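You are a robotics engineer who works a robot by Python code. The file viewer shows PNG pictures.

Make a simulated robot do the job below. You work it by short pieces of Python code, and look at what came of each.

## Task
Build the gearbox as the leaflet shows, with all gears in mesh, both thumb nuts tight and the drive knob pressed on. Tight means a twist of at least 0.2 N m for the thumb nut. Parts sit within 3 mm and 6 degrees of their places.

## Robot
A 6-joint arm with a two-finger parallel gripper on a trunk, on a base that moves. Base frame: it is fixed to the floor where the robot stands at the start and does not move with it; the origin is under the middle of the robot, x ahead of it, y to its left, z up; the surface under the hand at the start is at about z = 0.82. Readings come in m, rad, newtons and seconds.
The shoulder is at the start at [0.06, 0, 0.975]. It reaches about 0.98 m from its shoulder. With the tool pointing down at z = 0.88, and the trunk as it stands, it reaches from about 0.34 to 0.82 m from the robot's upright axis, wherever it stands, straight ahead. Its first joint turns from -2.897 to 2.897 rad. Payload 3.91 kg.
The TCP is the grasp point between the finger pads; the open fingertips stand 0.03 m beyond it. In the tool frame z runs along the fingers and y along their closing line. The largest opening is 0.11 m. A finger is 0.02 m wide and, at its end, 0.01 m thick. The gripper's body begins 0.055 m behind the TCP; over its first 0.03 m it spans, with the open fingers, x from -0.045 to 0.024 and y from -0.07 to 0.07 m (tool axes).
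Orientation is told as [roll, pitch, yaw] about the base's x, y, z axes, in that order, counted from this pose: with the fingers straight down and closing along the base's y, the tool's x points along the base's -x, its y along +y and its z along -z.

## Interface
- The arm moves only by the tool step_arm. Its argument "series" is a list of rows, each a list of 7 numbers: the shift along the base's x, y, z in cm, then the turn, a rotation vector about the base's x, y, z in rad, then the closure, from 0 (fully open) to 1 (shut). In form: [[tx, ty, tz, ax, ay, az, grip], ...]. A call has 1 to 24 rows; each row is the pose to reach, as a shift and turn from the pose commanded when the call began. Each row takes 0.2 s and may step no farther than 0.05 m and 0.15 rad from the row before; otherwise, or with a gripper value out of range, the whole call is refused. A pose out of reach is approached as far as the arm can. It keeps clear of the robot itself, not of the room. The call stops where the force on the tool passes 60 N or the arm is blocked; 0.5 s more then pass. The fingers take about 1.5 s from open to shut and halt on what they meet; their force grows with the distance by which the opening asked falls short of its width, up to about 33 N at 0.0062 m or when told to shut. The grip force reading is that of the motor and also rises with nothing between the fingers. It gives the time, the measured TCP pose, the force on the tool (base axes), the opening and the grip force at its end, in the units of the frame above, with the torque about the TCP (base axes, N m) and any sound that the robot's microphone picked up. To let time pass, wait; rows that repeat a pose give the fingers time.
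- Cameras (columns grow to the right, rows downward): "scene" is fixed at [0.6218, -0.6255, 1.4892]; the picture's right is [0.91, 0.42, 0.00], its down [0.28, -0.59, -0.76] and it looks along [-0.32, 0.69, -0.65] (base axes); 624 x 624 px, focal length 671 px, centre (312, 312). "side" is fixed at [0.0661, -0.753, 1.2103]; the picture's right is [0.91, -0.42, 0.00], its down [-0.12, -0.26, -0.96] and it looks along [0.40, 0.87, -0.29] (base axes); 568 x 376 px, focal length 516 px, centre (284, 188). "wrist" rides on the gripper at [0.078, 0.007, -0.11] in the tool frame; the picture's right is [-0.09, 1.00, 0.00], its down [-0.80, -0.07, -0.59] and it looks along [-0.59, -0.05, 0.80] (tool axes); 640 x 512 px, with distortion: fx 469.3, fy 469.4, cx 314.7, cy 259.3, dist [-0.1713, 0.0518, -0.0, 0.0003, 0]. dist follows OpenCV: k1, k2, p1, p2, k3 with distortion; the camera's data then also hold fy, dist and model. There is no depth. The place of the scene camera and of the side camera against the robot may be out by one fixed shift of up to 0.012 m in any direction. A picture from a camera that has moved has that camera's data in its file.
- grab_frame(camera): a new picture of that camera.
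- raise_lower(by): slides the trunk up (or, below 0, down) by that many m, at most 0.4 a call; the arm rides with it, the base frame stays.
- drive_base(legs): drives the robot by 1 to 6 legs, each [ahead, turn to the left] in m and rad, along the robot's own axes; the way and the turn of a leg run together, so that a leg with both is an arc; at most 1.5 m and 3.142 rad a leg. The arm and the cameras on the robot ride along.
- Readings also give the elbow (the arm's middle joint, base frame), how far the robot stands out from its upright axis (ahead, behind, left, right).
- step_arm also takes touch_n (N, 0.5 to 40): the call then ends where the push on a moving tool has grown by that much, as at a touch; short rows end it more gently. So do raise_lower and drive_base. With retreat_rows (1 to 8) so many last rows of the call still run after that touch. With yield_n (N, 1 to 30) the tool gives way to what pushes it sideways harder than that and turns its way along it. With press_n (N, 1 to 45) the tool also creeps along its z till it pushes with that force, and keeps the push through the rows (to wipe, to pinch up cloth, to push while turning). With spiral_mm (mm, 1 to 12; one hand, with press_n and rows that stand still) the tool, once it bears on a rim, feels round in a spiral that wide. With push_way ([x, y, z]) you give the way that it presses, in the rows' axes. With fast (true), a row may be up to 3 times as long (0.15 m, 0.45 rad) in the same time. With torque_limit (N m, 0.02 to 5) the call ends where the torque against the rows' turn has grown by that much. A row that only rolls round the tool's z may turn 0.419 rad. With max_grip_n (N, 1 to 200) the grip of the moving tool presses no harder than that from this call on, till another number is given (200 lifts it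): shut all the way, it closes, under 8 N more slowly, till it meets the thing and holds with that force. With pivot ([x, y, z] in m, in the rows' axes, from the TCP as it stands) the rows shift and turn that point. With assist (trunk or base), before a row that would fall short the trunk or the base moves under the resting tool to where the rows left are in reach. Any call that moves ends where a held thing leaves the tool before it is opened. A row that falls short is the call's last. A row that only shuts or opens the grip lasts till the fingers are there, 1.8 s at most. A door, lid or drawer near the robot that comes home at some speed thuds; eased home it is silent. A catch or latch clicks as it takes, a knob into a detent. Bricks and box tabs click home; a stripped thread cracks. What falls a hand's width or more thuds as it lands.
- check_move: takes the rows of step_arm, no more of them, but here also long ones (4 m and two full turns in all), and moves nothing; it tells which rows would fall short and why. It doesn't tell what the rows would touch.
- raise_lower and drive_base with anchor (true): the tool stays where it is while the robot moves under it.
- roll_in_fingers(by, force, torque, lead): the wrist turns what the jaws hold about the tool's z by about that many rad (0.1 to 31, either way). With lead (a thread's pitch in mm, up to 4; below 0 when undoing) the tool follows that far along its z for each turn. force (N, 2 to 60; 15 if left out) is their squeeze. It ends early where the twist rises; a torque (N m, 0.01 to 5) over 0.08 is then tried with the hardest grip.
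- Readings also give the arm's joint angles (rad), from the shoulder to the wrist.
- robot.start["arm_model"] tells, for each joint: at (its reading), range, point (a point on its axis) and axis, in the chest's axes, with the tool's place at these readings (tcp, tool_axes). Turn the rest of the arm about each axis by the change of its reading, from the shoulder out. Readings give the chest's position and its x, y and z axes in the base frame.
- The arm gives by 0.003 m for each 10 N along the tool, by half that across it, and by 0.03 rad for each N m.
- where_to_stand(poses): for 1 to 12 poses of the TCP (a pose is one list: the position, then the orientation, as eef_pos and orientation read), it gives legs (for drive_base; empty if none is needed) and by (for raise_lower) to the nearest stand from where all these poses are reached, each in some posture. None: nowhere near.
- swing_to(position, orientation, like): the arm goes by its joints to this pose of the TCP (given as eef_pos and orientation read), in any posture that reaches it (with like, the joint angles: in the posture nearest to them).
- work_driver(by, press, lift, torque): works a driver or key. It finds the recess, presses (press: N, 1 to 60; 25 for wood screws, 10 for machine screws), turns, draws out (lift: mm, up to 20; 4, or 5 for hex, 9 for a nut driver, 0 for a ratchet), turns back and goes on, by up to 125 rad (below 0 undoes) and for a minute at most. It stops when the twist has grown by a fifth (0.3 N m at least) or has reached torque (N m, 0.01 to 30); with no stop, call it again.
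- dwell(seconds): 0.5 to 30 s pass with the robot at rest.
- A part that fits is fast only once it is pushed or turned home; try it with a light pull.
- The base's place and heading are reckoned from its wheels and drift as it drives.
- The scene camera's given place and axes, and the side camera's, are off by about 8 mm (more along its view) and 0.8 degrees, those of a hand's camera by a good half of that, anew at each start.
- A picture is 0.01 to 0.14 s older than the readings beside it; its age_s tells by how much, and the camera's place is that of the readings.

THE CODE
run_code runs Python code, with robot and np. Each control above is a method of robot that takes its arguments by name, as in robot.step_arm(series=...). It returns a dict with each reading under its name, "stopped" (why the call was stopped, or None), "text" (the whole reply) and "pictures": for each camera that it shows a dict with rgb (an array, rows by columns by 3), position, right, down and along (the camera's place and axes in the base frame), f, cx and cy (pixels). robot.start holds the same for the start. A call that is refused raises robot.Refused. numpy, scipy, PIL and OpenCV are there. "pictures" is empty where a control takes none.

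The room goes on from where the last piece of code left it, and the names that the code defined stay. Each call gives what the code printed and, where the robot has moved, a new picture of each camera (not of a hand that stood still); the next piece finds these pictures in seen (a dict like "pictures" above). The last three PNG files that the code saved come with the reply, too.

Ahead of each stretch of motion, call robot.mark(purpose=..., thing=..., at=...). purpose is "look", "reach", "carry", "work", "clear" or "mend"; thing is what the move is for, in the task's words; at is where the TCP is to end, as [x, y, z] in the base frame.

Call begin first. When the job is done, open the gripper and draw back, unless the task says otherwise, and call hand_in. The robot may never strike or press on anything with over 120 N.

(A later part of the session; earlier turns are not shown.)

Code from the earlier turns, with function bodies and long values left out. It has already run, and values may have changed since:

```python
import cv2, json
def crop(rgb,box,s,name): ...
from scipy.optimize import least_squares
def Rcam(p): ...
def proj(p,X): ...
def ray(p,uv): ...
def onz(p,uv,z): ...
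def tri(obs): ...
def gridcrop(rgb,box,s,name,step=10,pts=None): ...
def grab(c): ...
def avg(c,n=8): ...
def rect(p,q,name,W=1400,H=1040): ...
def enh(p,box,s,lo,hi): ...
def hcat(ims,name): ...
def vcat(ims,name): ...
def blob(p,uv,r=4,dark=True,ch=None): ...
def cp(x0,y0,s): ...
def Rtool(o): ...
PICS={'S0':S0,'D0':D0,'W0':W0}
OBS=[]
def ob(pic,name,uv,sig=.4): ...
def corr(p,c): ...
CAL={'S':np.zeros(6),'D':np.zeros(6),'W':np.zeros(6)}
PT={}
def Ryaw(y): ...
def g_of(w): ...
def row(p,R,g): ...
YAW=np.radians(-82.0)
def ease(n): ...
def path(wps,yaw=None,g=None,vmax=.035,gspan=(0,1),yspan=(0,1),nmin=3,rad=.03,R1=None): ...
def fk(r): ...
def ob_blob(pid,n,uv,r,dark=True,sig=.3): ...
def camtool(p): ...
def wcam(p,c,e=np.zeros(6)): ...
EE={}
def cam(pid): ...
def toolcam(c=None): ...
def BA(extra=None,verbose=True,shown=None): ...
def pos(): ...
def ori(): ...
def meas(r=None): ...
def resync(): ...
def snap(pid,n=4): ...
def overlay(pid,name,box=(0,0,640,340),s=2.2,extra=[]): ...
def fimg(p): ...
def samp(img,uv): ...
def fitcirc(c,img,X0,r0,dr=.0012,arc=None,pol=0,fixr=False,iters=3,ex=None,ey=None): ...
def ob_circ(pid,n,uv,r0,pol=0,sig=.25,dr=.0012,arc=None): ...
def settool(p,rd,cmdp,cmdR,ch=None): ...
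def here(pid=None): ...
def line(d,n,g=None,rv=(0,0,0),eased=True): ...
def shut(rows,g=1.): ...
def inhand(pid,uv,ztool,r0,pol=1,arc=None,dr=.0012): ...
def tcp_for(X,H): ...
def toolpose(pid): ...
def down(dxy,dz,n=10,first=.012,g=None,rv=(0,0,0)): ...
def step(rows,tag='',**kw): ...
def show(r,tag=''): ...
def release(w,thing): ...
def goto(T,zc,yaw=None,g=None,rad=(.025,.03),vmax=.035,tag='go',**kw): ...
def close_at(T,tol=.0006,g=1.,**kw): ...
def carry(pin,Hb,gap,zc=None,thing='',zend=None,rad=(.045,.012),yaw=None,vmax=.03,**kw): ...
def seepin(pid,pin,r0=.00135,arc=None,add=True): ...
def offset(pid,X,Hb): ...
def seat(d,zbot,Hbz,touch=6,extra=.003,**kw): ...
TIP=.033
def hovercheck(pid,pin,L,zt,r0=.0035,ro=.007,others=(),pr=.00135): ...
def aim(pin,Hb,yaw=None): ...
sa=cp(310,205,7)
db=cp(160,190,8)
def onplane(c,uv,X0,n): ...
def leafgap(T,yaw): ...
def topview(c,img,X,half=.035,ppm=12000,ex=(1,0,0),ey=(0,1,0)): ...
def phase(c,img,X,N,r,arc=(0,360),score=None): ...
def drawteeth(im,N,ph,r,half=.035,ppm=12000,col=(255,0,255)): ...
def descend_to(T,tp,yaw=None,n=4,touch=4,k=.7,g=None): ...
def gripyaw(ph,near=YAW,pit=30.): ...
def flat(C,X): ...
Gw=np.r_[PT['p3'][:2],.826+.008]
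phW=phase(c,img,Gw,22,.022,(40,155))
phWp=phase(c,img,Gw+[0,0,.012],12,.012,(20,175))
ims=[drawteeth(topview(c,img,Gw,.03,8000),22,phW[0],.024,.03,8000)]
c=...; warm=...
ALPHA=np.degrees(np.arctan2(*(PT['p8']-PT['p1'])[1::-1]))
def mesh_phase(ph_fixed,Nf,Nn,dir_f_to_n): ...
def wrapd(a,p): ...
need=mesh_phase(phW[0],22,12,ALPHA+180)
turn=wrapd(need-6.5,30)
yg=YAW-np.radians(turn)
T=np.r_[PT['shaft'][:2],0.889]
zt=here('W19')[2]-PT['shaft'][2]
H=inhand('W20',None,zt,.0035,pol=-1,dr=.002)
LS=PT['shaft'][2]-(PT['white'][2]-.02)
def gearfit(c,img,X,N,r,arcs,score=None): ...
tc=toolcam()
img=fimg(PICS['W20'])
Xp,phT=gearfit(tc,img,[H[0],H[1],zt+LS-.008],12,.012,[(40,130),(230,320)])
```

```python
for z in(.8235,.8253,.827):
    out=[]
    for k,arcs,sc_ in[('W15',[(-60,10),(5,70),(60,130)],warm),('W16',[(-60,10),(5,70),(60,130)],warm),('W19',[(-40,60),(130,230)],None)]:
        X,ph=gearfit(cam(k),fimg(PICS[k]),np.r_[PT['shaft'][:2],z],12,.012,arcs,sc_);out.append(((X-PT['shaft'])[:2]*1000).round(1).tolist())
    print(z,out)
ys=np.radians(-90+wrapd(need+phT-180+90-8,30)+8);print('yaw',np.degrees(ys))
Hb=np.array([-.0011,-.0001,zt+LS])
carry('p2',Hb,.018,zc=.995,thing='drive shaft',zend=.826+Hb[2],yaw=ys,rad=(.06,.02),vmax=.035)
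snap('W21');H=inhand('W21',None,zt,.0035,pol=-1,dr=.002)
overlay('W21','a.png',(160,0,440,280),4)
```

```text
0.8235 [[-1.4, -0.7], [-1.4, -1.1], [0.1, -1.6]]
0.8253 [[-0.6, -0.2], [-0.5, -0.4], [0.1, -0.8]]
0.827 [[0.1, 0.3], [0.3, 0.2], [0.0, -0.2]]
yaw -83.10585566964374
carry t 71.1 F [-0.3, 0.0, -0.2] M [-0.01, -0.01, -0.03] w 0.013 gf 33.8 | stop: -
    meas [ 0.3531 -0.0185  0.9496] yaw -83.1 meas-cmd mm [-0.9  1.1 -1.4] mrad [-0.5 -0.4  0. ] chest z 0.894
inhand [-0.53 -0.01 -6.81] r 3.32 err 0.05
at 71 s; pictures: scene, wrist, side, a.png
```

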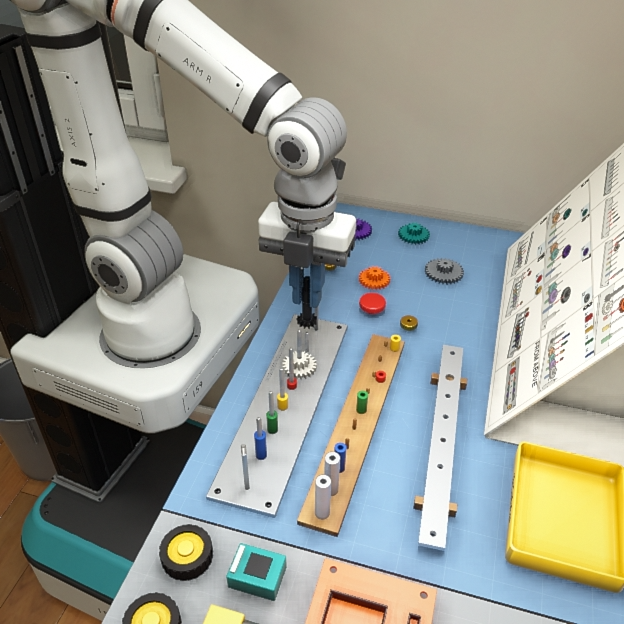

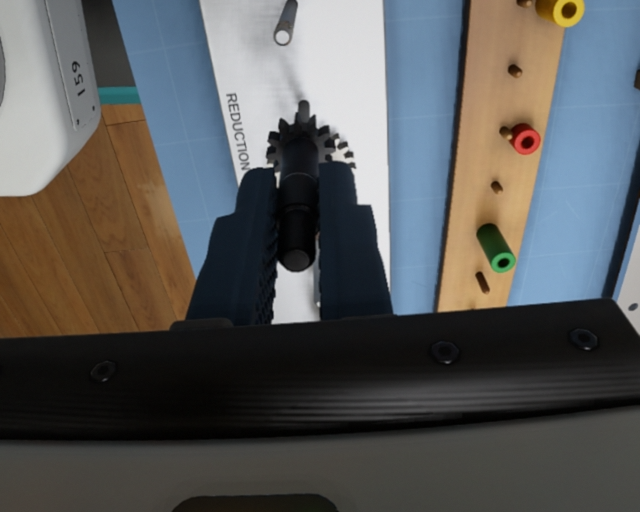

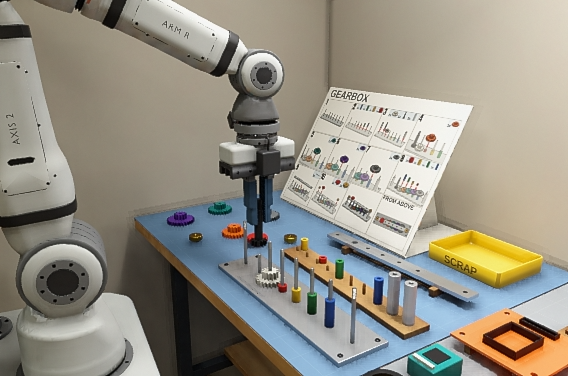

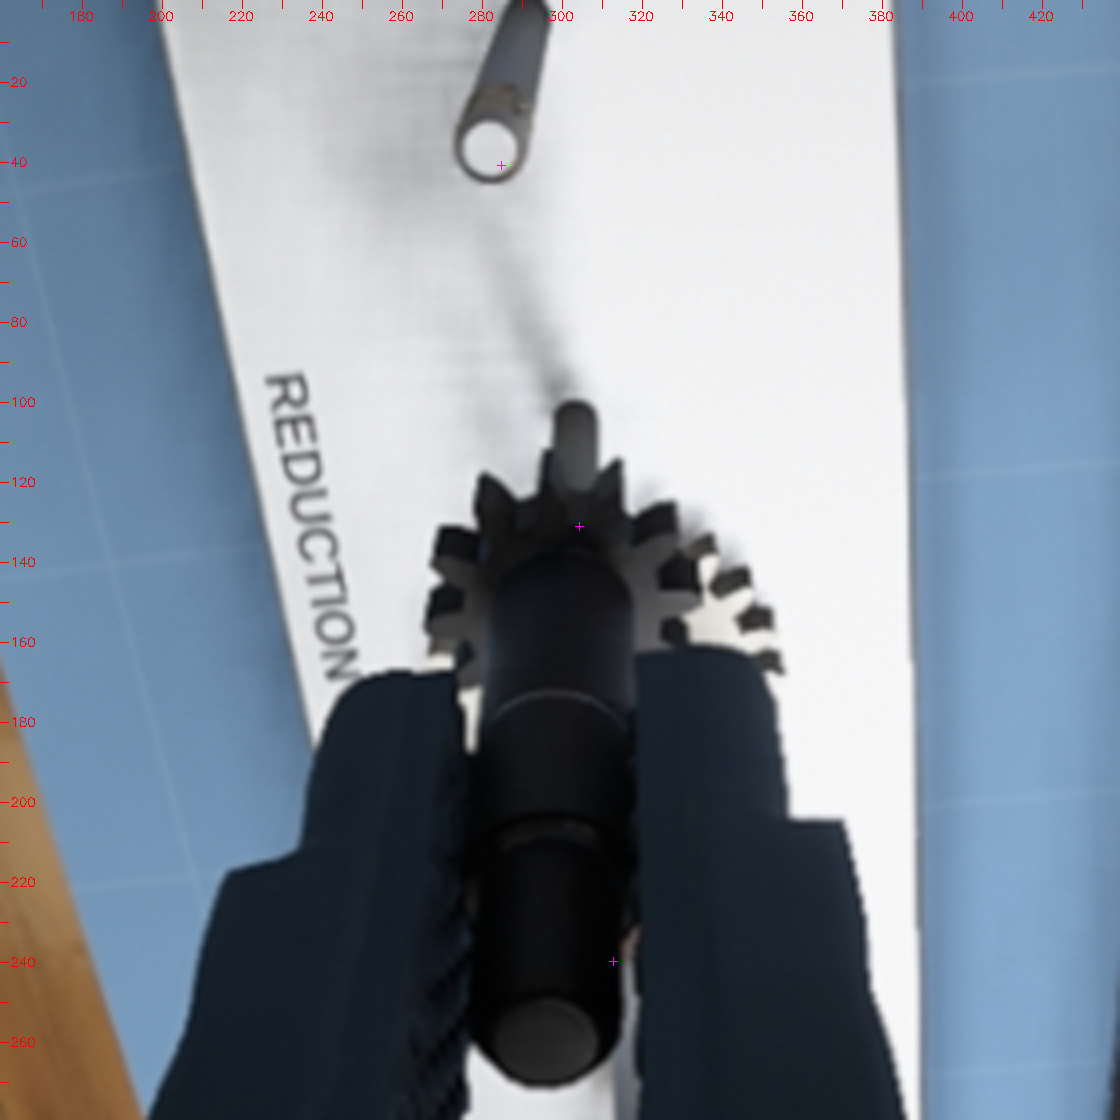

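```python
ob_circ('W21','p1',(281.7,36.3),.0022,-1,dr=.0007)
ob_circ('W21','r1n',(527,142),.0035,1);ob_circ('W17','r1n',(533,76),.0035,1);ob_circ('W12','r1n',None,.0035,1)
ob_circ('W21','g1n',(503.5,262.5),.0035,1);ob_circ('W17','g1n',(507,208),.0035,1);ob_circ('W14','g1n',(515,135),.0035,1);ob_circ('W11','g1n',None,.0035,1)
ob_circ('W21','y1n',(568,11),.0035,1);ob_circ('W10','y1n',(319,71.5),.0035,1)
BA(flat,verbose=False)
for n in('p1','p2','p3','r1n','g1n','y1n'): print(n,PT[n])
print(np.linalg.norm((PT['p1']-PT['p2'])[:2]),EE['W21']*1000)
Hb=np.array([-.0007,-.0001,zt+LS]);d1=offset('W21',PT['p2'],Hb);d2=aim('p2',Hb,ys)
dd=.4*d1[:2]+.6*d2[:2];print(dd)
if np.abs(d1[:2]).max()<.002: seat(dd,.826,Hb[2],touch=7,extra=.003)
```

```text
W21 p1 uv [282.   36.7] r 2.0 err 0.01
W21 r1n uv [527.2 142.1] r 3.44 err 0.04
W17 r1n uv [532.6  77.2] r 3.53 err 0.02
W12 r1n uv [260.8 122.4] r 3.75 err 0.04
W21 g1n uv [503.1 262.5] r 3.27 err 0.03
W17 g1n uv [506.7 208.6] r 3.33 err 0.03
W14 g1n uv [515.3 135.3] r 3.41 err 0.02
W11 g1n uv [522.   49.1] r 3.45 err 0.02
W21 y1n uv [568.5   9.9] r 3.41 err 0.02
W10 y1n uv [319.4  73.7] r 3.72 err 0.06
p1 [0.3475 0.0268 0.905 ]
p2 [ 0.3539 -0.0206  0.8616]
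p3 [ 0.3585 -0.0543  0.8959]
r1n [ 0.4677 -0.03    0.8385]
g1n [ 0.4644 -0.0922  0.8578]
y1n [0.4658 0.0353 0.848 ]
0.04790848937916359 [ 0.5958 -0.1119  0.0558 -0.0476 -0.3845 -0.03  ]
part-pin mm [-0.25  1.01 16.82]
cmd-want mm [0.01 0.53]
[-0.0001  0.0007]
down t 73.8 F [-0.4, 0.0, 6.0] M [0.04, 0.04, 0.01] w 0.013 gf 33.1 | stop: -
    meas [ 0.3544 -0.0198  0.8952] yaw -83.2 meas-cmd mm [ 0.3  0.4 -0.6] mrad [ 1.2 -1.1 -0.8] chest z 0.8941
bottom above seat mm -2.2
at 74 s; pictures: scene, wrist, side
```

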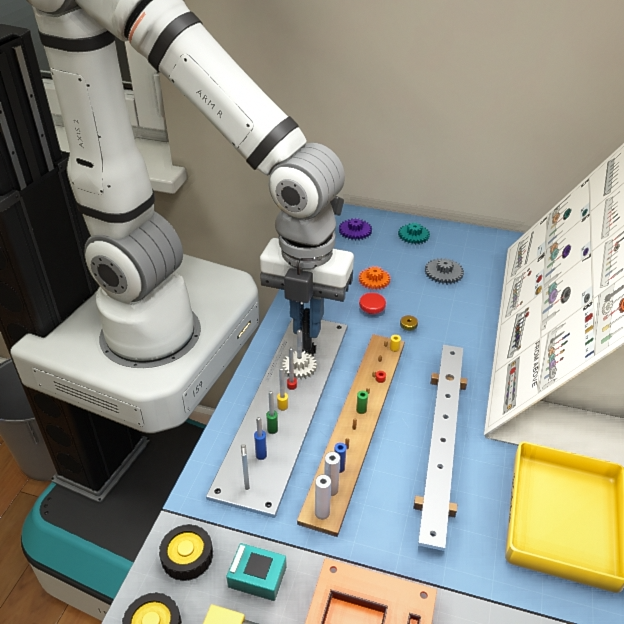

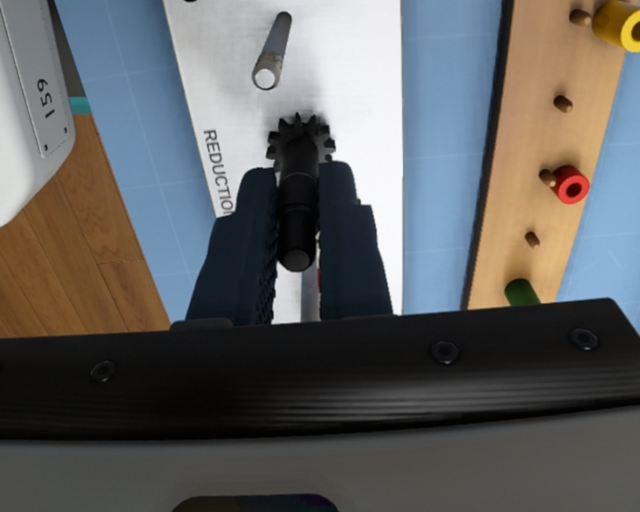

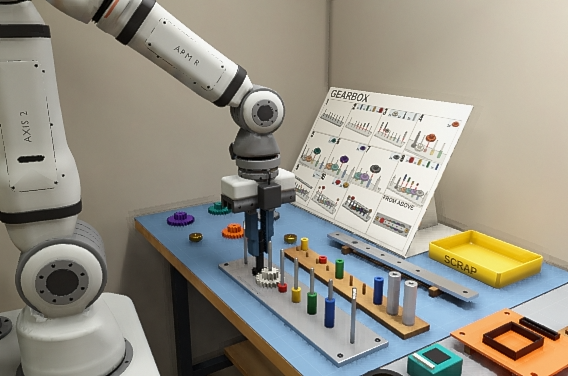

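```python
release(.032,'drive shaft')
snap('W22');ob_circ('W22','p1',(265.5,77),.002,-1,dr=.0007);ob_circ('W22','r1n',(574,188),.0035,1)
T=np.r_[PT['s1n'][:2],0.900]
robot.mark(purpose='reach',thing='metal post',at=T.tolist())
goto(T,0.965,YAW,g=g_of(.034),rad=(.018,.025),vmax=.04)
snap('W23');zt=here('W23')[2]-PT['s1n'][2];H=inhand('W23',None,zt,.0034,dr=.002)
S5=avg('scene');D5=avg('side')
hcat([enh(S5,(275,290,335,400),8,0,255),enh(D5,(235,215,305,300),10,0,255)],'a.png')
```

```text
open t 74.9 F [0.2, 0.8, 0.0] M [0.03, -0.01, 0.01] w 0.0321 gf 0.1 | stop: -
    ['mean force: [0.12, 0.14, 0.6]']
    meas [ 0.3543 -0.0195  0.8955] yaw -83.1 meas-cmd mm [ 0.3  0.8 -0.4] mrad [ 0.5 -2.9 -0.1] chest z 0.894
W22 p1 uv [264.9  78.7] r 1.98 err 0.02
W22 r1n uv [573.9 189.8] r 3.35 err 0.04
go t 77.7 F [0.3, 0.0, 0.0] M [0.0, 0.0, 0.01] w 0.033 gf 0.0 | stop: -
    meas [ 0.4764 -0.2193  0.8987] yaw -82.1 meas-cmd mm [ 0.8 -0.1 -1.3] mrad [ 0.7  1.1 -1.6] chest z 0.894
inhand [ 0.62 -0.61 10.11] r 3.77 err 0.07
at 78 s; pictures: scene, wrist, side, a.png
```

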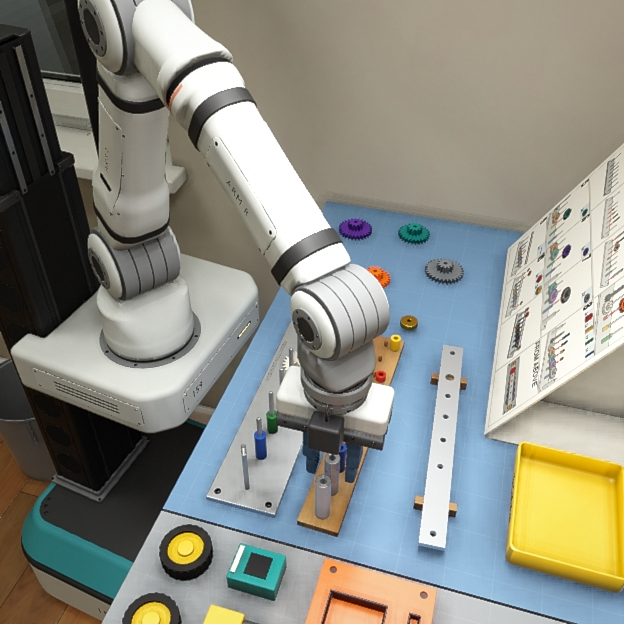

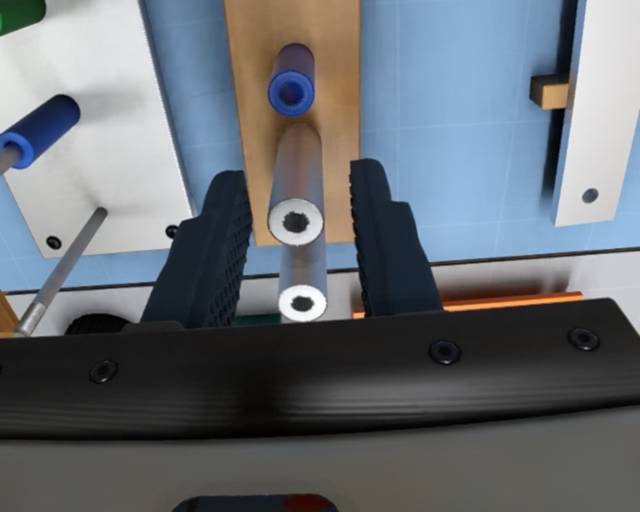

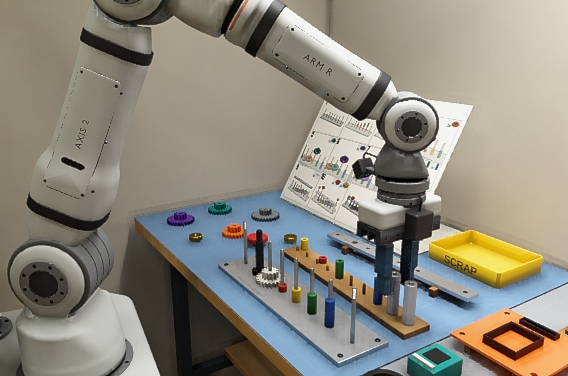

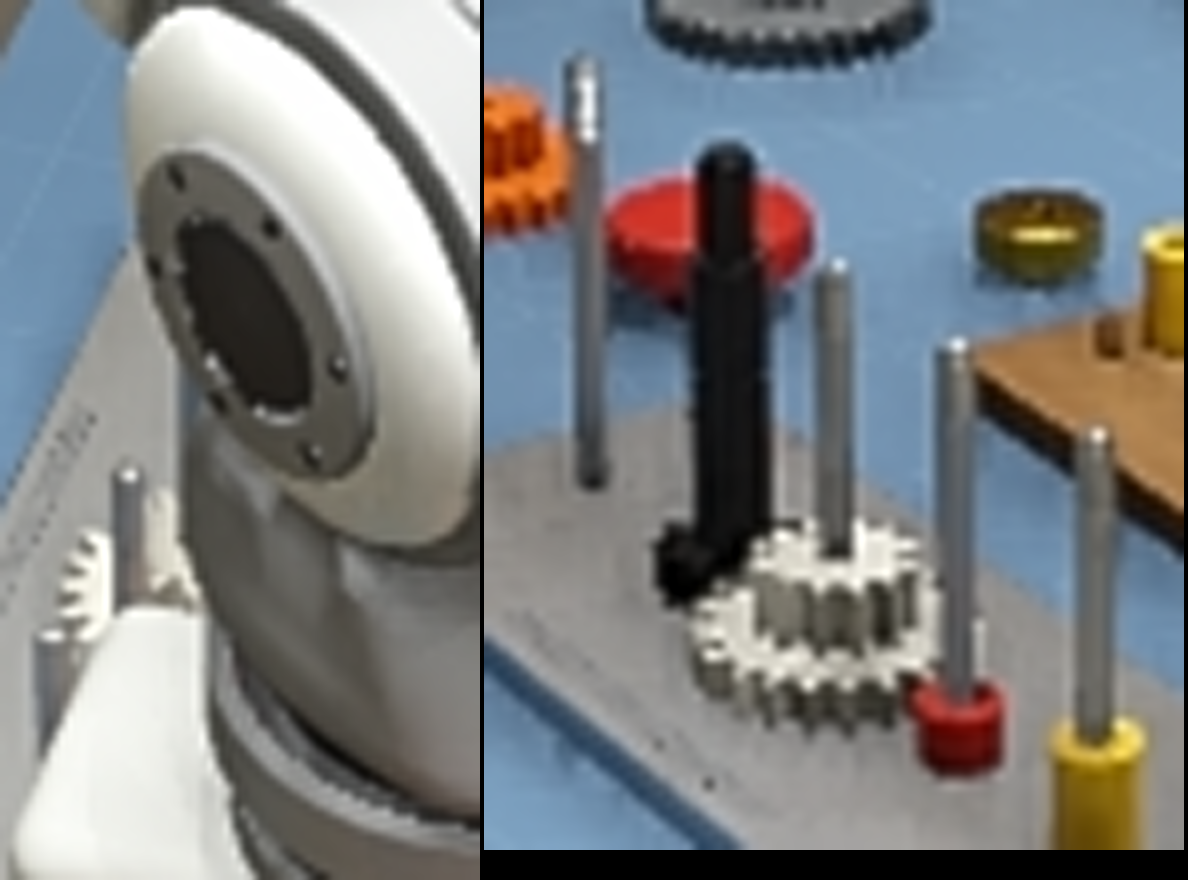

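```python
ob_circ('W23','sC',(54,242.5),.0038,1);ob_circ('W23','h8',(590,195.5),.0035,1)
ob_circ('W23','b2n',(290,92),.0035,1);ob_circ('W11','b2n',(495,239),.0035,1);ob_circ('W14','b2n',(486.5,297.5),.0035,1)
X,r_,e=fitcirc(cam('W23'),fimg(PICS['W23']),PT['s2n'],.008,.002,None,-1);print('s2n',X,r_,e);PT['s2n']=X
step([[0,0,0,0,0,0,1.]],'shut')
snap('W24');H=inhand('W24',None,zt,.008,pol=-1,dr=.0015,arc=[(-55,55),(125,235)])
Hb=H+[0,0,.06]
carry('p1',Hb,.026,thing='metal post',zend=.826+Hb[2],rad=(.065,.014),vmax=.04)
snap('W25');H=inhand('W25',None,zt,.008,pol=-1,dr=.0015,arc=[(-55,55),(125,235)])
Hb2=inhand('W25',None,zt+.06,.008,pol=0,arc=[(-60,60)])
X=seepin('W25','p1',.002);d1=offset('W25',X,H+[0,0,.06])
overlay('W25','a.png',(200,0,400,280),4,[X])
```

```text
W23 sC uv [ 53.5 242.4] r 3.9 err 0.06
W23 h8 uv [589.7 195.4] r 3.62 err 0.03
W23 b2n uv [290.7  93.2] r 3.7 err 0.06
W11 b2n uv [495.2 239.8] r 3.3 err 0.02
W14 b2n uv [487.4 298.9] r 3.25 err 0.03
s2n [ 0.4784 -0.2506  0.8885] 0.008030203817512219 5.6734038007140095e-05
shut t 78.5 F [-0.5, 0.0, -0.1] M [0.02, 0.01, 0.02] w 0.0158 gf 33.1 | stop: -
    ['mean force: [-0.06, -0.06, -0.14]']
    meas [ 0.4761 -0.2192  0.8988] yaw -82.1 meas-cmd mm [ 0.5  0.  -1.2] mrad [ 1.4  2.4 -1.6] chest z 0.894
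inhand [ 0.89 -0.16 10.11] r 7.98 err 0.06
carry t 81.6 F [-0.1, -0.7, 0.1] M [0.03, -0.01, -0.03] w 0.0158 gf 33.2 | stop: -
    meas [0.3474 0.0256 0.9986] yaw -82.1 meas-cmd mm [-0.3 -0.3 -2.5] mrad [ 1.5  2.  -2. ] chest z 0.894
inhand [ 0.93 -0.04 10.11] r 7.89 err 0.03
inhand [ 0.97 -0.09 70.11] r 8.23 err 0.02
p1 seen-model mm [0.75 0.9  0.  ] r 1.58 err 0.03
part-pin mm [-1.29 -1.04 23.39]
at 82 s; pictures: scene, wrist, side, a.png
```

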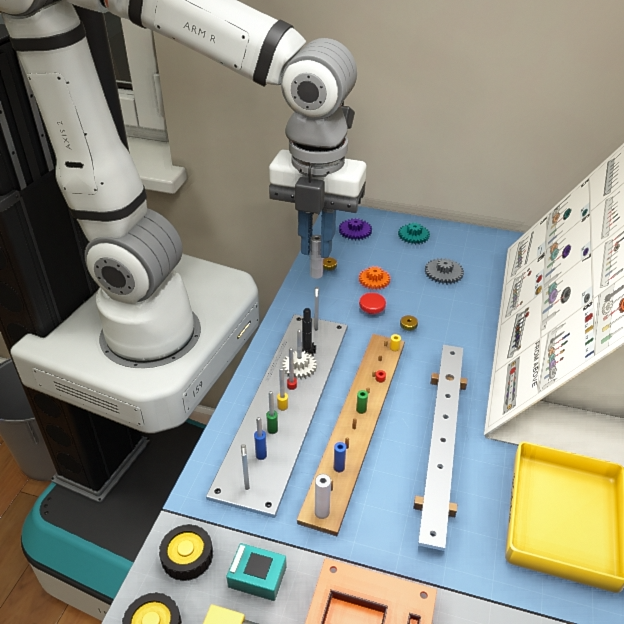

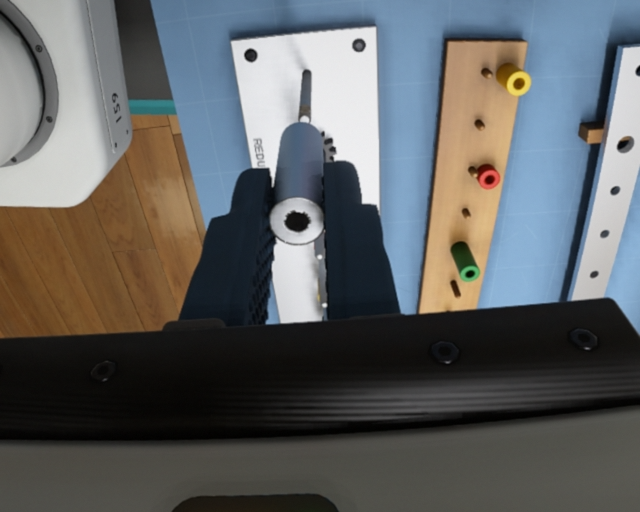

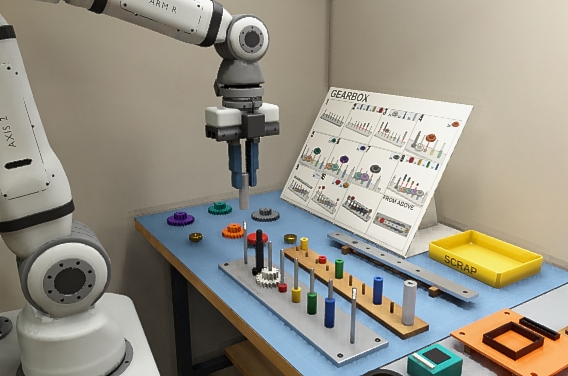

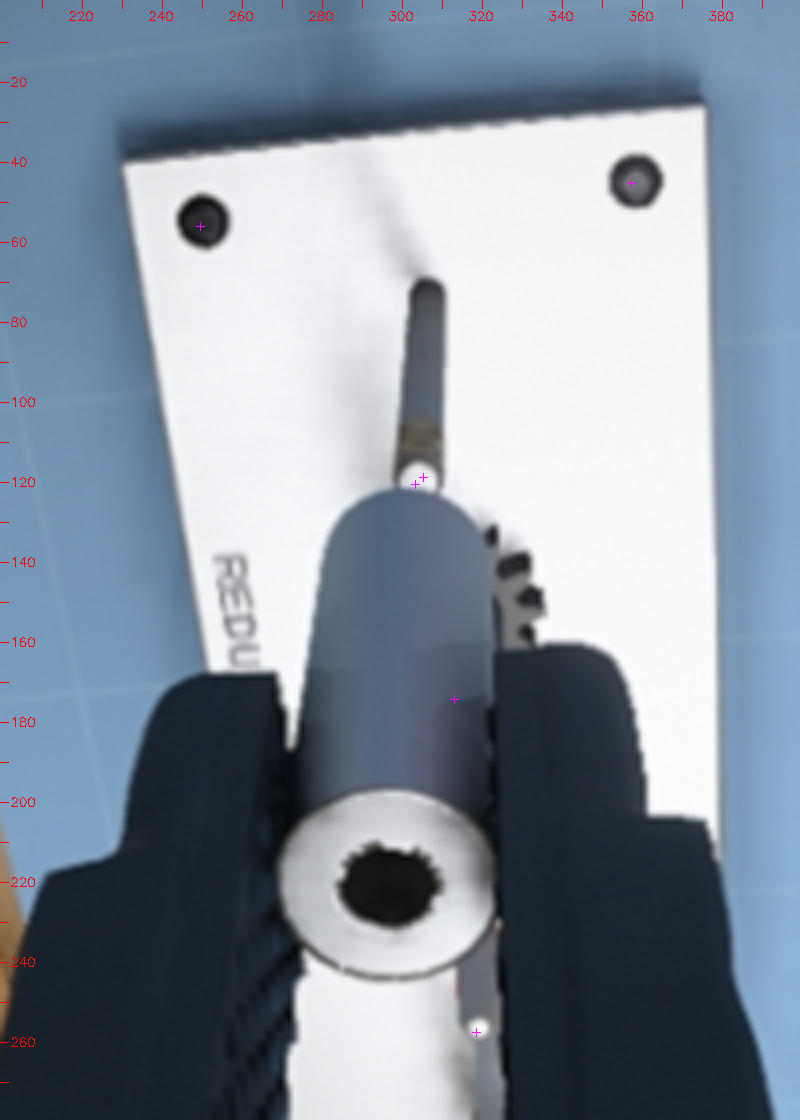

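```python
OBS[:]=[o for o in OBS if not(o[0]=='W25' and o[1]=='p1')]
for n,uv,r0 in[('sA',(250.3,54.8),.0038),('sB',(358.5,44.8),.0038),('y1n',(519,84),.0035),('r1n',(490,180),.0035),('g1n',(469,274),.0035),('h3',(615,191),.0035),('h4',(604.5,234),.0035),('h5',(594,274),.0035)]: ob_circ('W25',n,uv,r0,1)
BA(flat,verbose=False);print(PT['p1'],EE['W25']*1000)
Hb=np.array([.00095,-.0001,zt+.06]);d1=offset('W25',PT['p1'],Hb);d2=aim('p1',Hb)
dd=.4*d1[:2]+.6*d2[:2];print(dd)
if np.abs(d1[:2]).max()<.002: seat(dd,.826,Hb[2],touch=8,extra=.004)
```

```text
W25 sA uv [250.4  55. ] r 3.74 err 0.03
W25 sB uv [358.5  44.9] r 3.76 err 0.04
W25 y1n uv [518.6  83.3] r 3.34 err 0.03
W25 r1n uv [489.3 179.3] r 3.35 err 0.02
W25 g1n uv [469.6 273.6] r 3.26 err 0.03
W25 h3 uv [614.8 190.1] r 3.46 err 0.03
W25 h4 uv [604.2 233.6] r 3.47 err 0.04
W25 h5 uv [593.7 274. ] r 3.41 err 0.05
[0.3474 0.0272 0.9051] [-0.2058 -0.4141 -0.0275 -0.6732  1.0866 -0.3977]
part-pin mm [-0.78 -0.98 23.33]
cmd-want mm [ 0.13 -0.17]
[-0.0002 -0.0005]
down t 84.0 F [-0.3, 0.5, 0.6] M [-0.03, 0.04, 0.0] w 0.0158 gf 32.9 | stop: stopped in row 6: the force on the tool changed by as much as was asked; the commanded pose now lies on the row's line, as far along as the tool got
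    meas [0.349  0.0272 0.9621] yaw -82.1 meas-cmd mm [1.  0.7 0. ] mrad [ 1.5  1.4 -1.5] chest z 0.894
bottom above seat mm 66.0
at 84 s; pictures: scene, wrist, side
```

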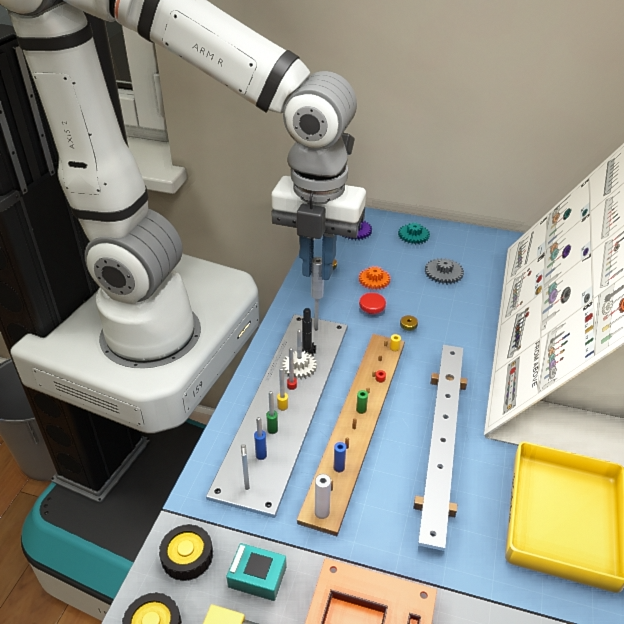

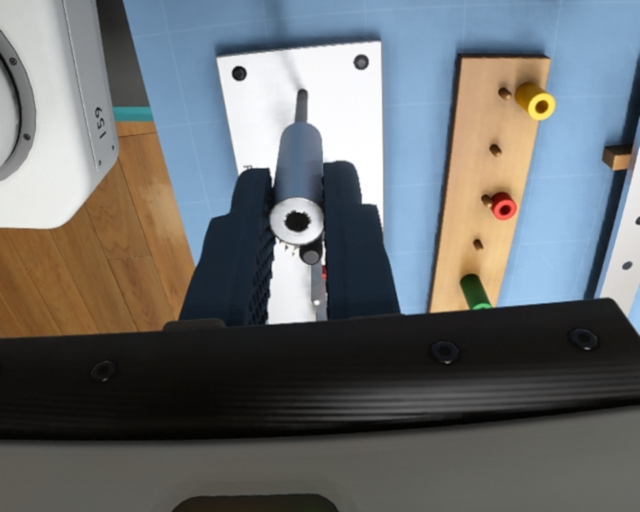

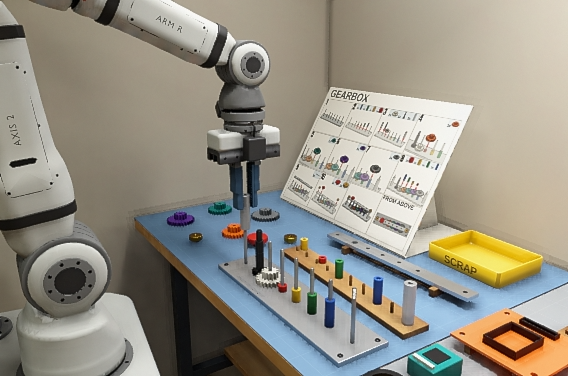

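```python
def pnp(pid,feats):
    """pose error of one picture from known circles"""
    c=cam(pid);img=fimg(PICS[pid]);uv=[];X=[]
    for n,r0,pol in feats:
        Xs,r_,e=fitcirc(c,img,PT[n],r0,.0018 if r0>.003 else .001,None,pol)
        if e<.00012 and abs(r_-r0)<.0006: uv.append(proj(c,Xs)[0]);X.append(PT[n]);OBS[:]=[o for o in OBS if not(o[0]==pid and o[1]==n)];ob(pid,n,uv[-1],.3)
        else: print('skip',n,r_,e)
    s=least_squares(lambda e:np.r_[((proj(wcam(PICS[pid],CAL['W'],e),X)-uv)/.3).ravel(),e[:3]/.0005,e[3:]/.0013],np.zeros(6),x_scale=.001,loss='soft_l1',f_scale=2)
    EE[pid]=s.x;print(pid,'pnp',(s.x*1000).round(2),'res',(proj(cam(pid),X)-uv).round(1).tolist())
snap('W26');pnp('W26',[('sA',.0038,1),('sB',.0038,1),('y1n',.0034,1),('r1n',.0034,1),('h4',.0035,1)])
H=inhand('W26',None,zt,.008,pol=-1,dr=.0015,arc=[(-55,55),(125,235)])
Hb2=inhand('W26',None,zt+.06,.008,pol=0,arc=[(-60,60)])
d1=offset('W26',PT['p1'],Hb2);print(pos(),toolpose('W26')[0])
overlay('W26','a.png',(220,30,400,260),5,[PT['p1']*[1,1,0]+[0,0,.826]])
```

```text
W26 pnp [-0.02 -0.79  0.08 -0.42  0.16 -0.49] res [[0.0, 0.1], [0.1, -0.2], [-0.1, 0.1], [0.1, 0.2], [-0.1, -0.1]]
inhand [ 0.87  0.03 10.11] r 7.95 err 0.05
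inhand [ 0.84 -0.2  70.11] r 8.33 err 0.02
part-pin mm [  0.69   0.02 -13.19]
[0.348  0.0265 0.9621] [0.3485 0.0264 0.962 ]
at 84 s; pictures: a.png
```

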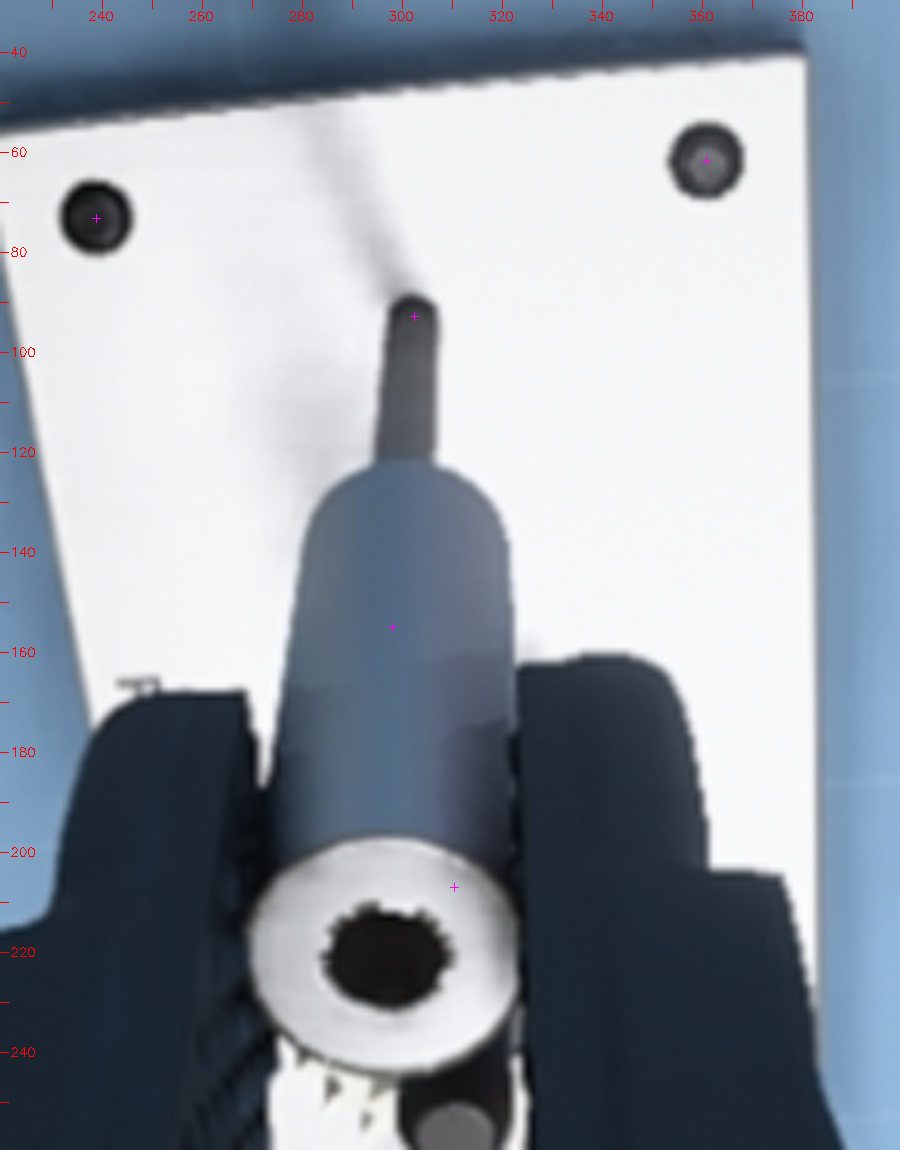

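```python
dz=meas()[0][2]-Hb[2]-.826+.003
rows=[[-.08,0,.03,0,0,0,1.],[-.08,0,-.1,0,0,0,1.]]+down([-.0008,0],dz,8,.006)
step(rows,'down',touch_n=8);print((meas()[0][2]-Hb[2]-.826)*1000)
```

```text
down t 88.0 F [0.4, 0.1, 1.4] M [0.02, -0.03, 0.03] w 0.0158 gf 32.5 | stop: stopped in row 10: the force on the tool changed by as much as was asked; the commanded pose now lies on the row's line, as far along as the tool got
    meas [0.347  0.0269 0.8971] yaw -82.1 meas-cmd mm [-0.2  0.4  0. ] mrad [ 1.8 -3.3 -2.3] chest z 0.894
0.966162887643951
at 88 s; pictures: scene, wrist, side
```

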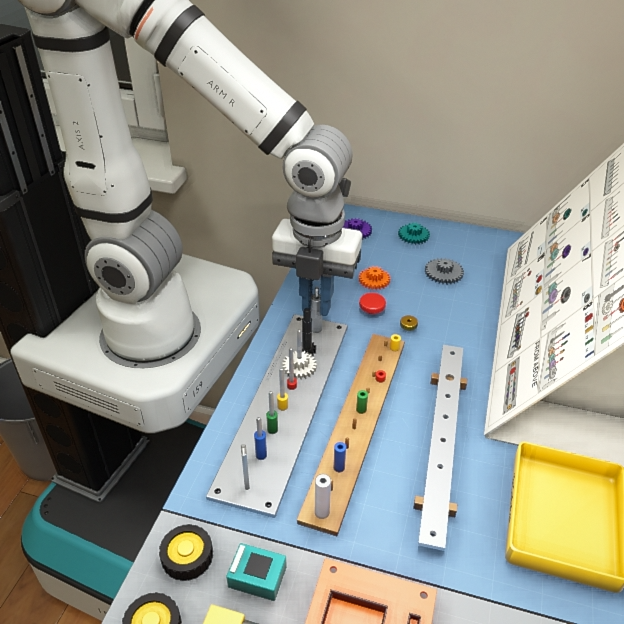

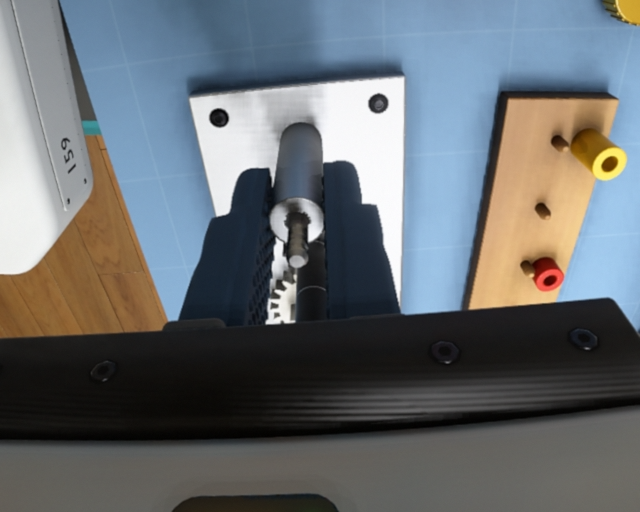

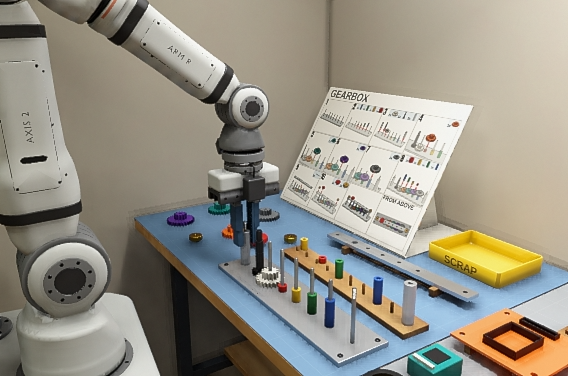

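```python
snap('W27');pnp('W27',[('sA',.0038,1),('sB',.0038,1),('y1n',.0034,1),('r1n',.0034,1),('p1',.002,-1)])
release(.033,'metal post')
T=np.r_[PT['s2n'][:2],0.901]
robot.mark(purpose='reach',thing='second metal post',at=T.tolist())
goto(T,0.965,YAW,rad=(.018,.025),vmax=.04)
snap('W28');zt=here('W28')[2]-PT['s2n'][2];H=inhand('W28',None,zt,.008,pol=-1,dr=.002)
if abs(H[1])<.0013 and abs(H[0])<.003:
    step([[0,0,0,0,0,0,1.]],'shut')
    Hb=np.array([H[0],-.0001,zt+.06])
    carry('p8',Hb,.030,thing='second metal post',zend=.826+Hb[2],rad=(.05,.014),vmax=.035)
    snap('W29');H=inhand('W29',None,zt,.008,pol=-1,dr=.0015,arc=[(-55,55),(125,235)])
    Hb2=inhand('W29',None,zt+.06,.008,pol=0,arc=[(-60,60)])
    overlay('W29','a.png',(200,0,400,280),4)
```

```text
W27 pnp [ 0.1   0.08 -0.09 -1.99 -0.57  0.15] res [[-0.3, 0.5], [0.1, -0.0], [0.0, 0.1], [0.1, 0.1], [0.0, -0.5]]
open t 88.7 F [-0.1, 0.2, -0.1] M [0.02, 0.02, 0.05] w 0.0328 gf 0.0 | stop: -
    ['mean force: [-0.37, -0.06, 0.27]']
    meas [0.347  0.0269 0.897 ] yaw -82.1 meas-cmd mm [-0.2  0.4 -0.1] mrad [ 1.8 -3.3 -2.3] chest z 0.894
go t 92.2 F [0.2, 0.0, 0.1] M [0.02, -0.01, -0.01] w 0.0328 gf 0.1 | stop: -
    meas [ 0.4777 -0.2503  0.9013] yaw -82.1 meas-cmd mm [-0.7  0.4  0.3] mrad [ 2.  -1.  -1.9] chest z 0.894
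inhand [ 0.11 -0.13 12.7 ] r 7.89 err 0.06
shut t 92.9 F [-0.4, -0.1, -0.4] M [0.0, -0.02, -0.03] w 0.0159 gf 32.9 | stop: -
    ['mean force: [-0.02, -0.11, -0.19]']
    meas [ 0.4779 -0.2504  0.9013] yaw -82.1 meas-cmd mm [-0.5  0.2  0.3] mrad [ 1.4 -2.8 -1.9] chest z 0.894
carry t 95.0 F [0.3, -0.1, 0.7] M [-0.03, -0.01, -0.02] w 0.0159 gf 33.0 | stop: -
    meas [ 0.3864 -0.2539  1.0064] yaw -82.2 meas-cmd mm [ 0.2  2.1 -1.5] mrad [ 1.8 -2.5 -2.8] chest z 0.894
inhand [ 0.15 -0.08 12.7 ] r 8.0 err 0.06
inhand [-0.13 -0.35 72.7 ] r 8.46 err 0.04
at 95 s; pictures: scene, wrist, side, a.png
```

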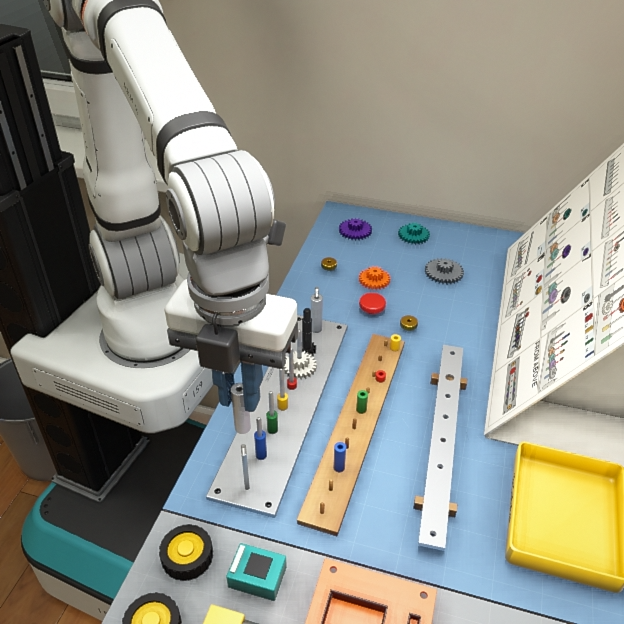

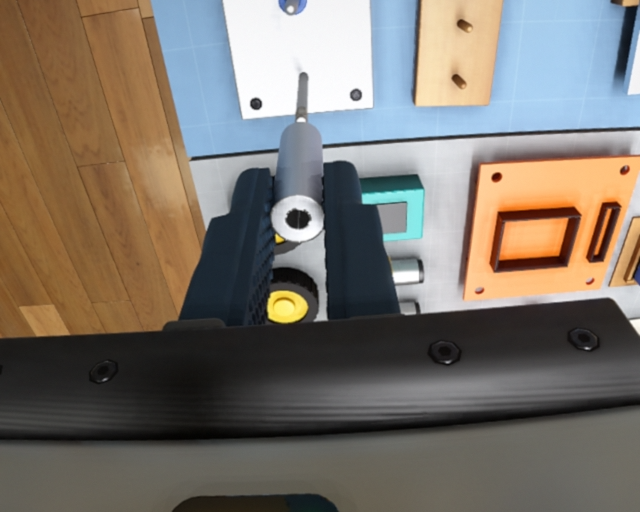

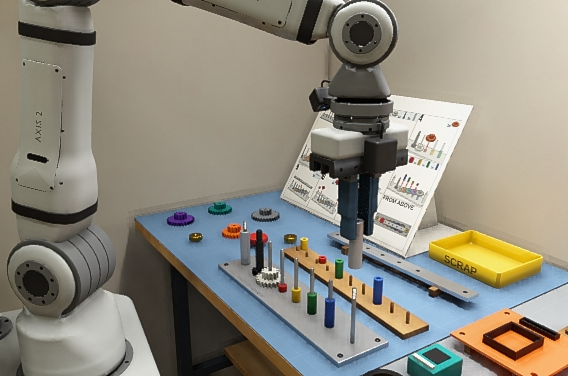

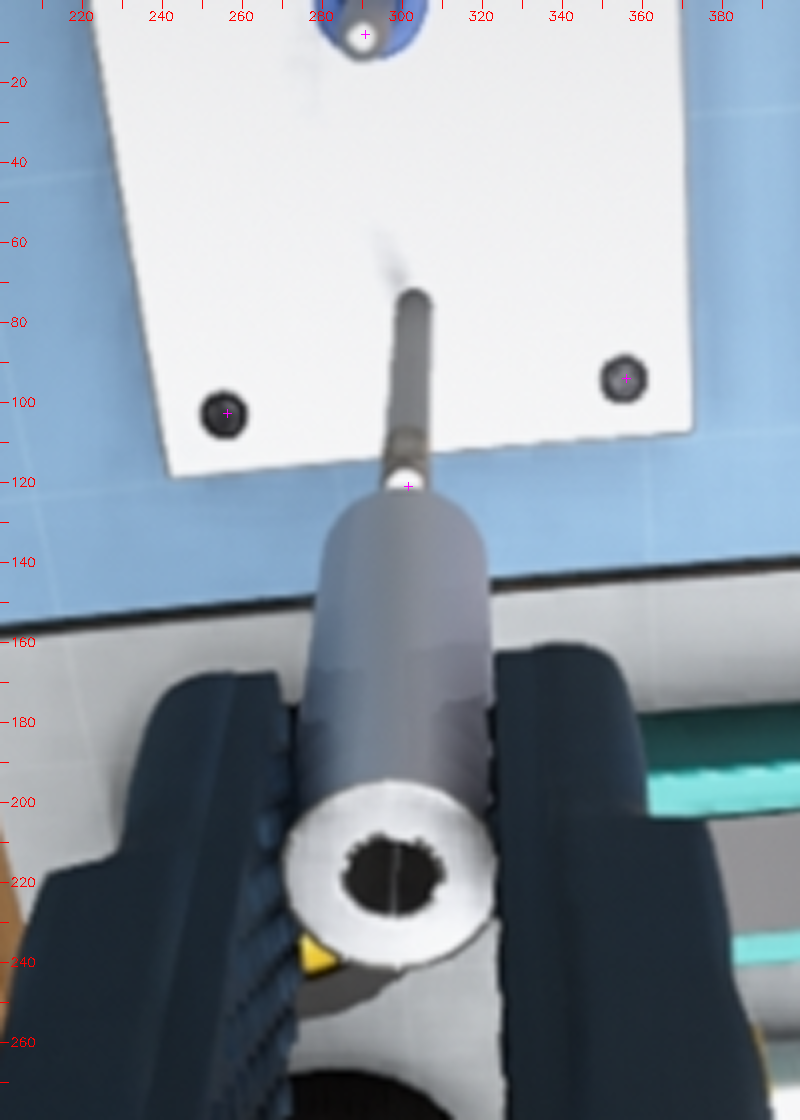

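```python
pnp('W29',[('sC',.0038,1),('sD',.0038,1),('p7',.00135,-1)])
Hb=np.array([.0001,-.0002,zt+.06]);d1=offset('W29',PT['p8'],Hb);d2=aim('p8',Hb)
dd=.25*d1[:2]+.75*d2[:2];print(dd)
e=seat(dd,.826,Hb[2],touch=8,extra=.004)
```

```text
W29 pnp [ 0.3   0.23 -0.05  0.16 -0.67  0.15] res [[0.1, -0.1], [0.0, 0.1], [-0.1, -0.0]]
part-pin mm [ 0.51  2.26 28.46]
cmd-want mm [-0.12  0.12]
[0.     0.0007]
down t 99.7 F [0.9, -0.2, 6.3] M [0.04, 0.06, -0.01] w 0.0159 gf 33.1 | stop: -
    meas [ 0.3854 -0.2556  0.8997] yaw -82.1 meas-cmd mm [-0.6  1.1  3.6] mrad [-0.1 -4.  -2. ] chest z 0.8941
bottom above seat mm 1.0
at 100 s; pictures: scene, wrist, side
```

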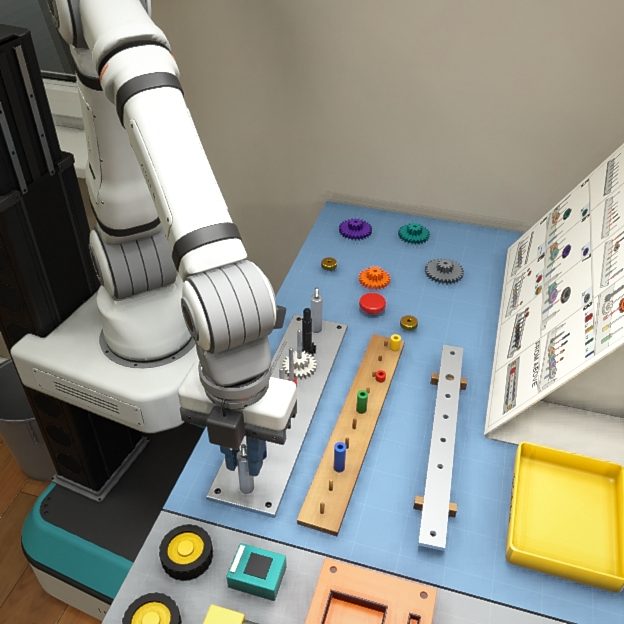

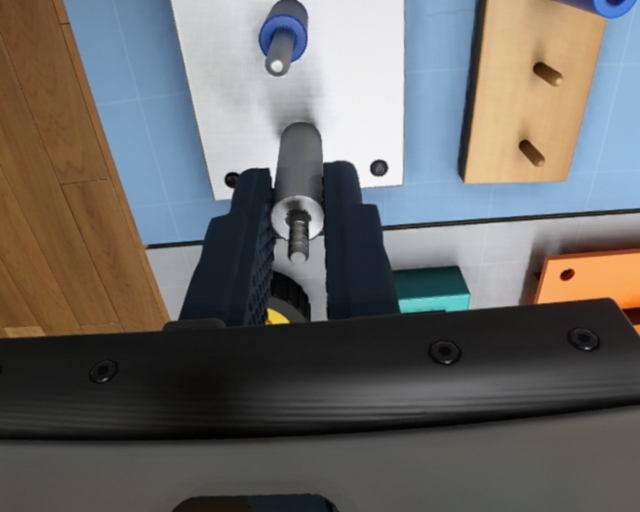

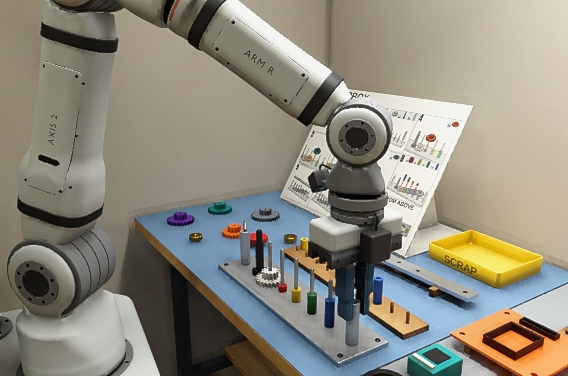

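```python
c=cam('W19');img=fimg(PICS['W19'])
X,phO=gearfit(c,img,PT['orange'],12,.012,[(-30,35),(30,95),(90,155)]);print(X-PT['orange'],phO,phase(c,img,PT['orange'],12,.012,(-30,150)))
yg=gripyaw(phO);print(np.degrees(yg))
release(.033,'second metal post')
T=np.r_[PT['orange'][:2],PT['orange'][2]-.009+TIP]
robot.mark(purpose='reach',thing='orange gear',at=T.tolist())
goto(T+[0,0,.022],0.965,yg,g=g_of(.044),rad=(.018,.06),gspan=(.2,.8),vmax=.045)
snap('W30')
def lookgear(pid,name,N):
    c=cam(pid);img=fimg(PICS[pid])
    X,r_,e=fitcirc(c,img,PT[name],.00325,.002,None,1)
    if e>.00008 or abs(r_-.00325)>.0004: X,r_,e=fitcirc(c,img,X,.00325,.002,None,1)
    print(name,'seen',X,(X-PT[name])*1000,'r',r_,e);ob(pid,name,proj(c,X)[0],.25)
    pp=phase(c,img,X,12,.012,(20,175));Xw,pw=gearfit(c,img,X-[0,0,.011],N,N*.001,[(-40,40),(50,130),(140,220),(230,310)])
    print('pinion',pp,'wheel',pw,(Xw-X)*1000)
    hcat([drawteeth(topview(c,img,X,.036,9000),12,pp[0],.014,.036,9000),drawteeth(topview(c,img,Xw,.036,9000),N,pw,N*.001+.002,.036,9000)],'a.png')
    return X,pp[0],pw
G,pp,pw=lookgear('W30','orange',24)
```

```text
[ 0.0004 -0.0002  0.    ] 7.4611459041159955 (np.float64(5.898231706973227), np.float64(0.6163442087974601))
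-67.538854095884
open t 100.9 F [-0.6, -0.5, 0.1] M [0.04, 0.01, -0.03] w 0.0328 gf 0.1 | stop: -
    ['mean force: [-0.07, -0.33, 0.62]']
    meas [ 0.3853 -0.2555  0.8991] yaw -82.1 meas-cmd mm [-0.7  1.2  2.9] mrad [ 1.5 -2.3 -2. ] chest z 0.894
go t 105.1 F [0.5, 0.5, -0.2] M [0.01, 0.02, 0.01] w 0.0441 gf 0.0 | stop: -
    meas [0.3803 0.1824 0.8832] yaw -67.8 meas-cmd mm [-0.8  0.6 -0.5] mrad [-3.4  2.3 -4.1] chest z 0.894
orange seen [0.3825 0.1818 0.8377] [ 1.3908 -0.0298  0.    ] r 0.0032418854709598014 1.4259776683327001e-05
pinion (np.float64(5.961134546544822), np.float64(0.6601568809196464)) wheel 13.340017514387345 [ -0.0806   0.0854 -11.    ]
at 105 s; pictures: scene, wrist, side, a.png
```

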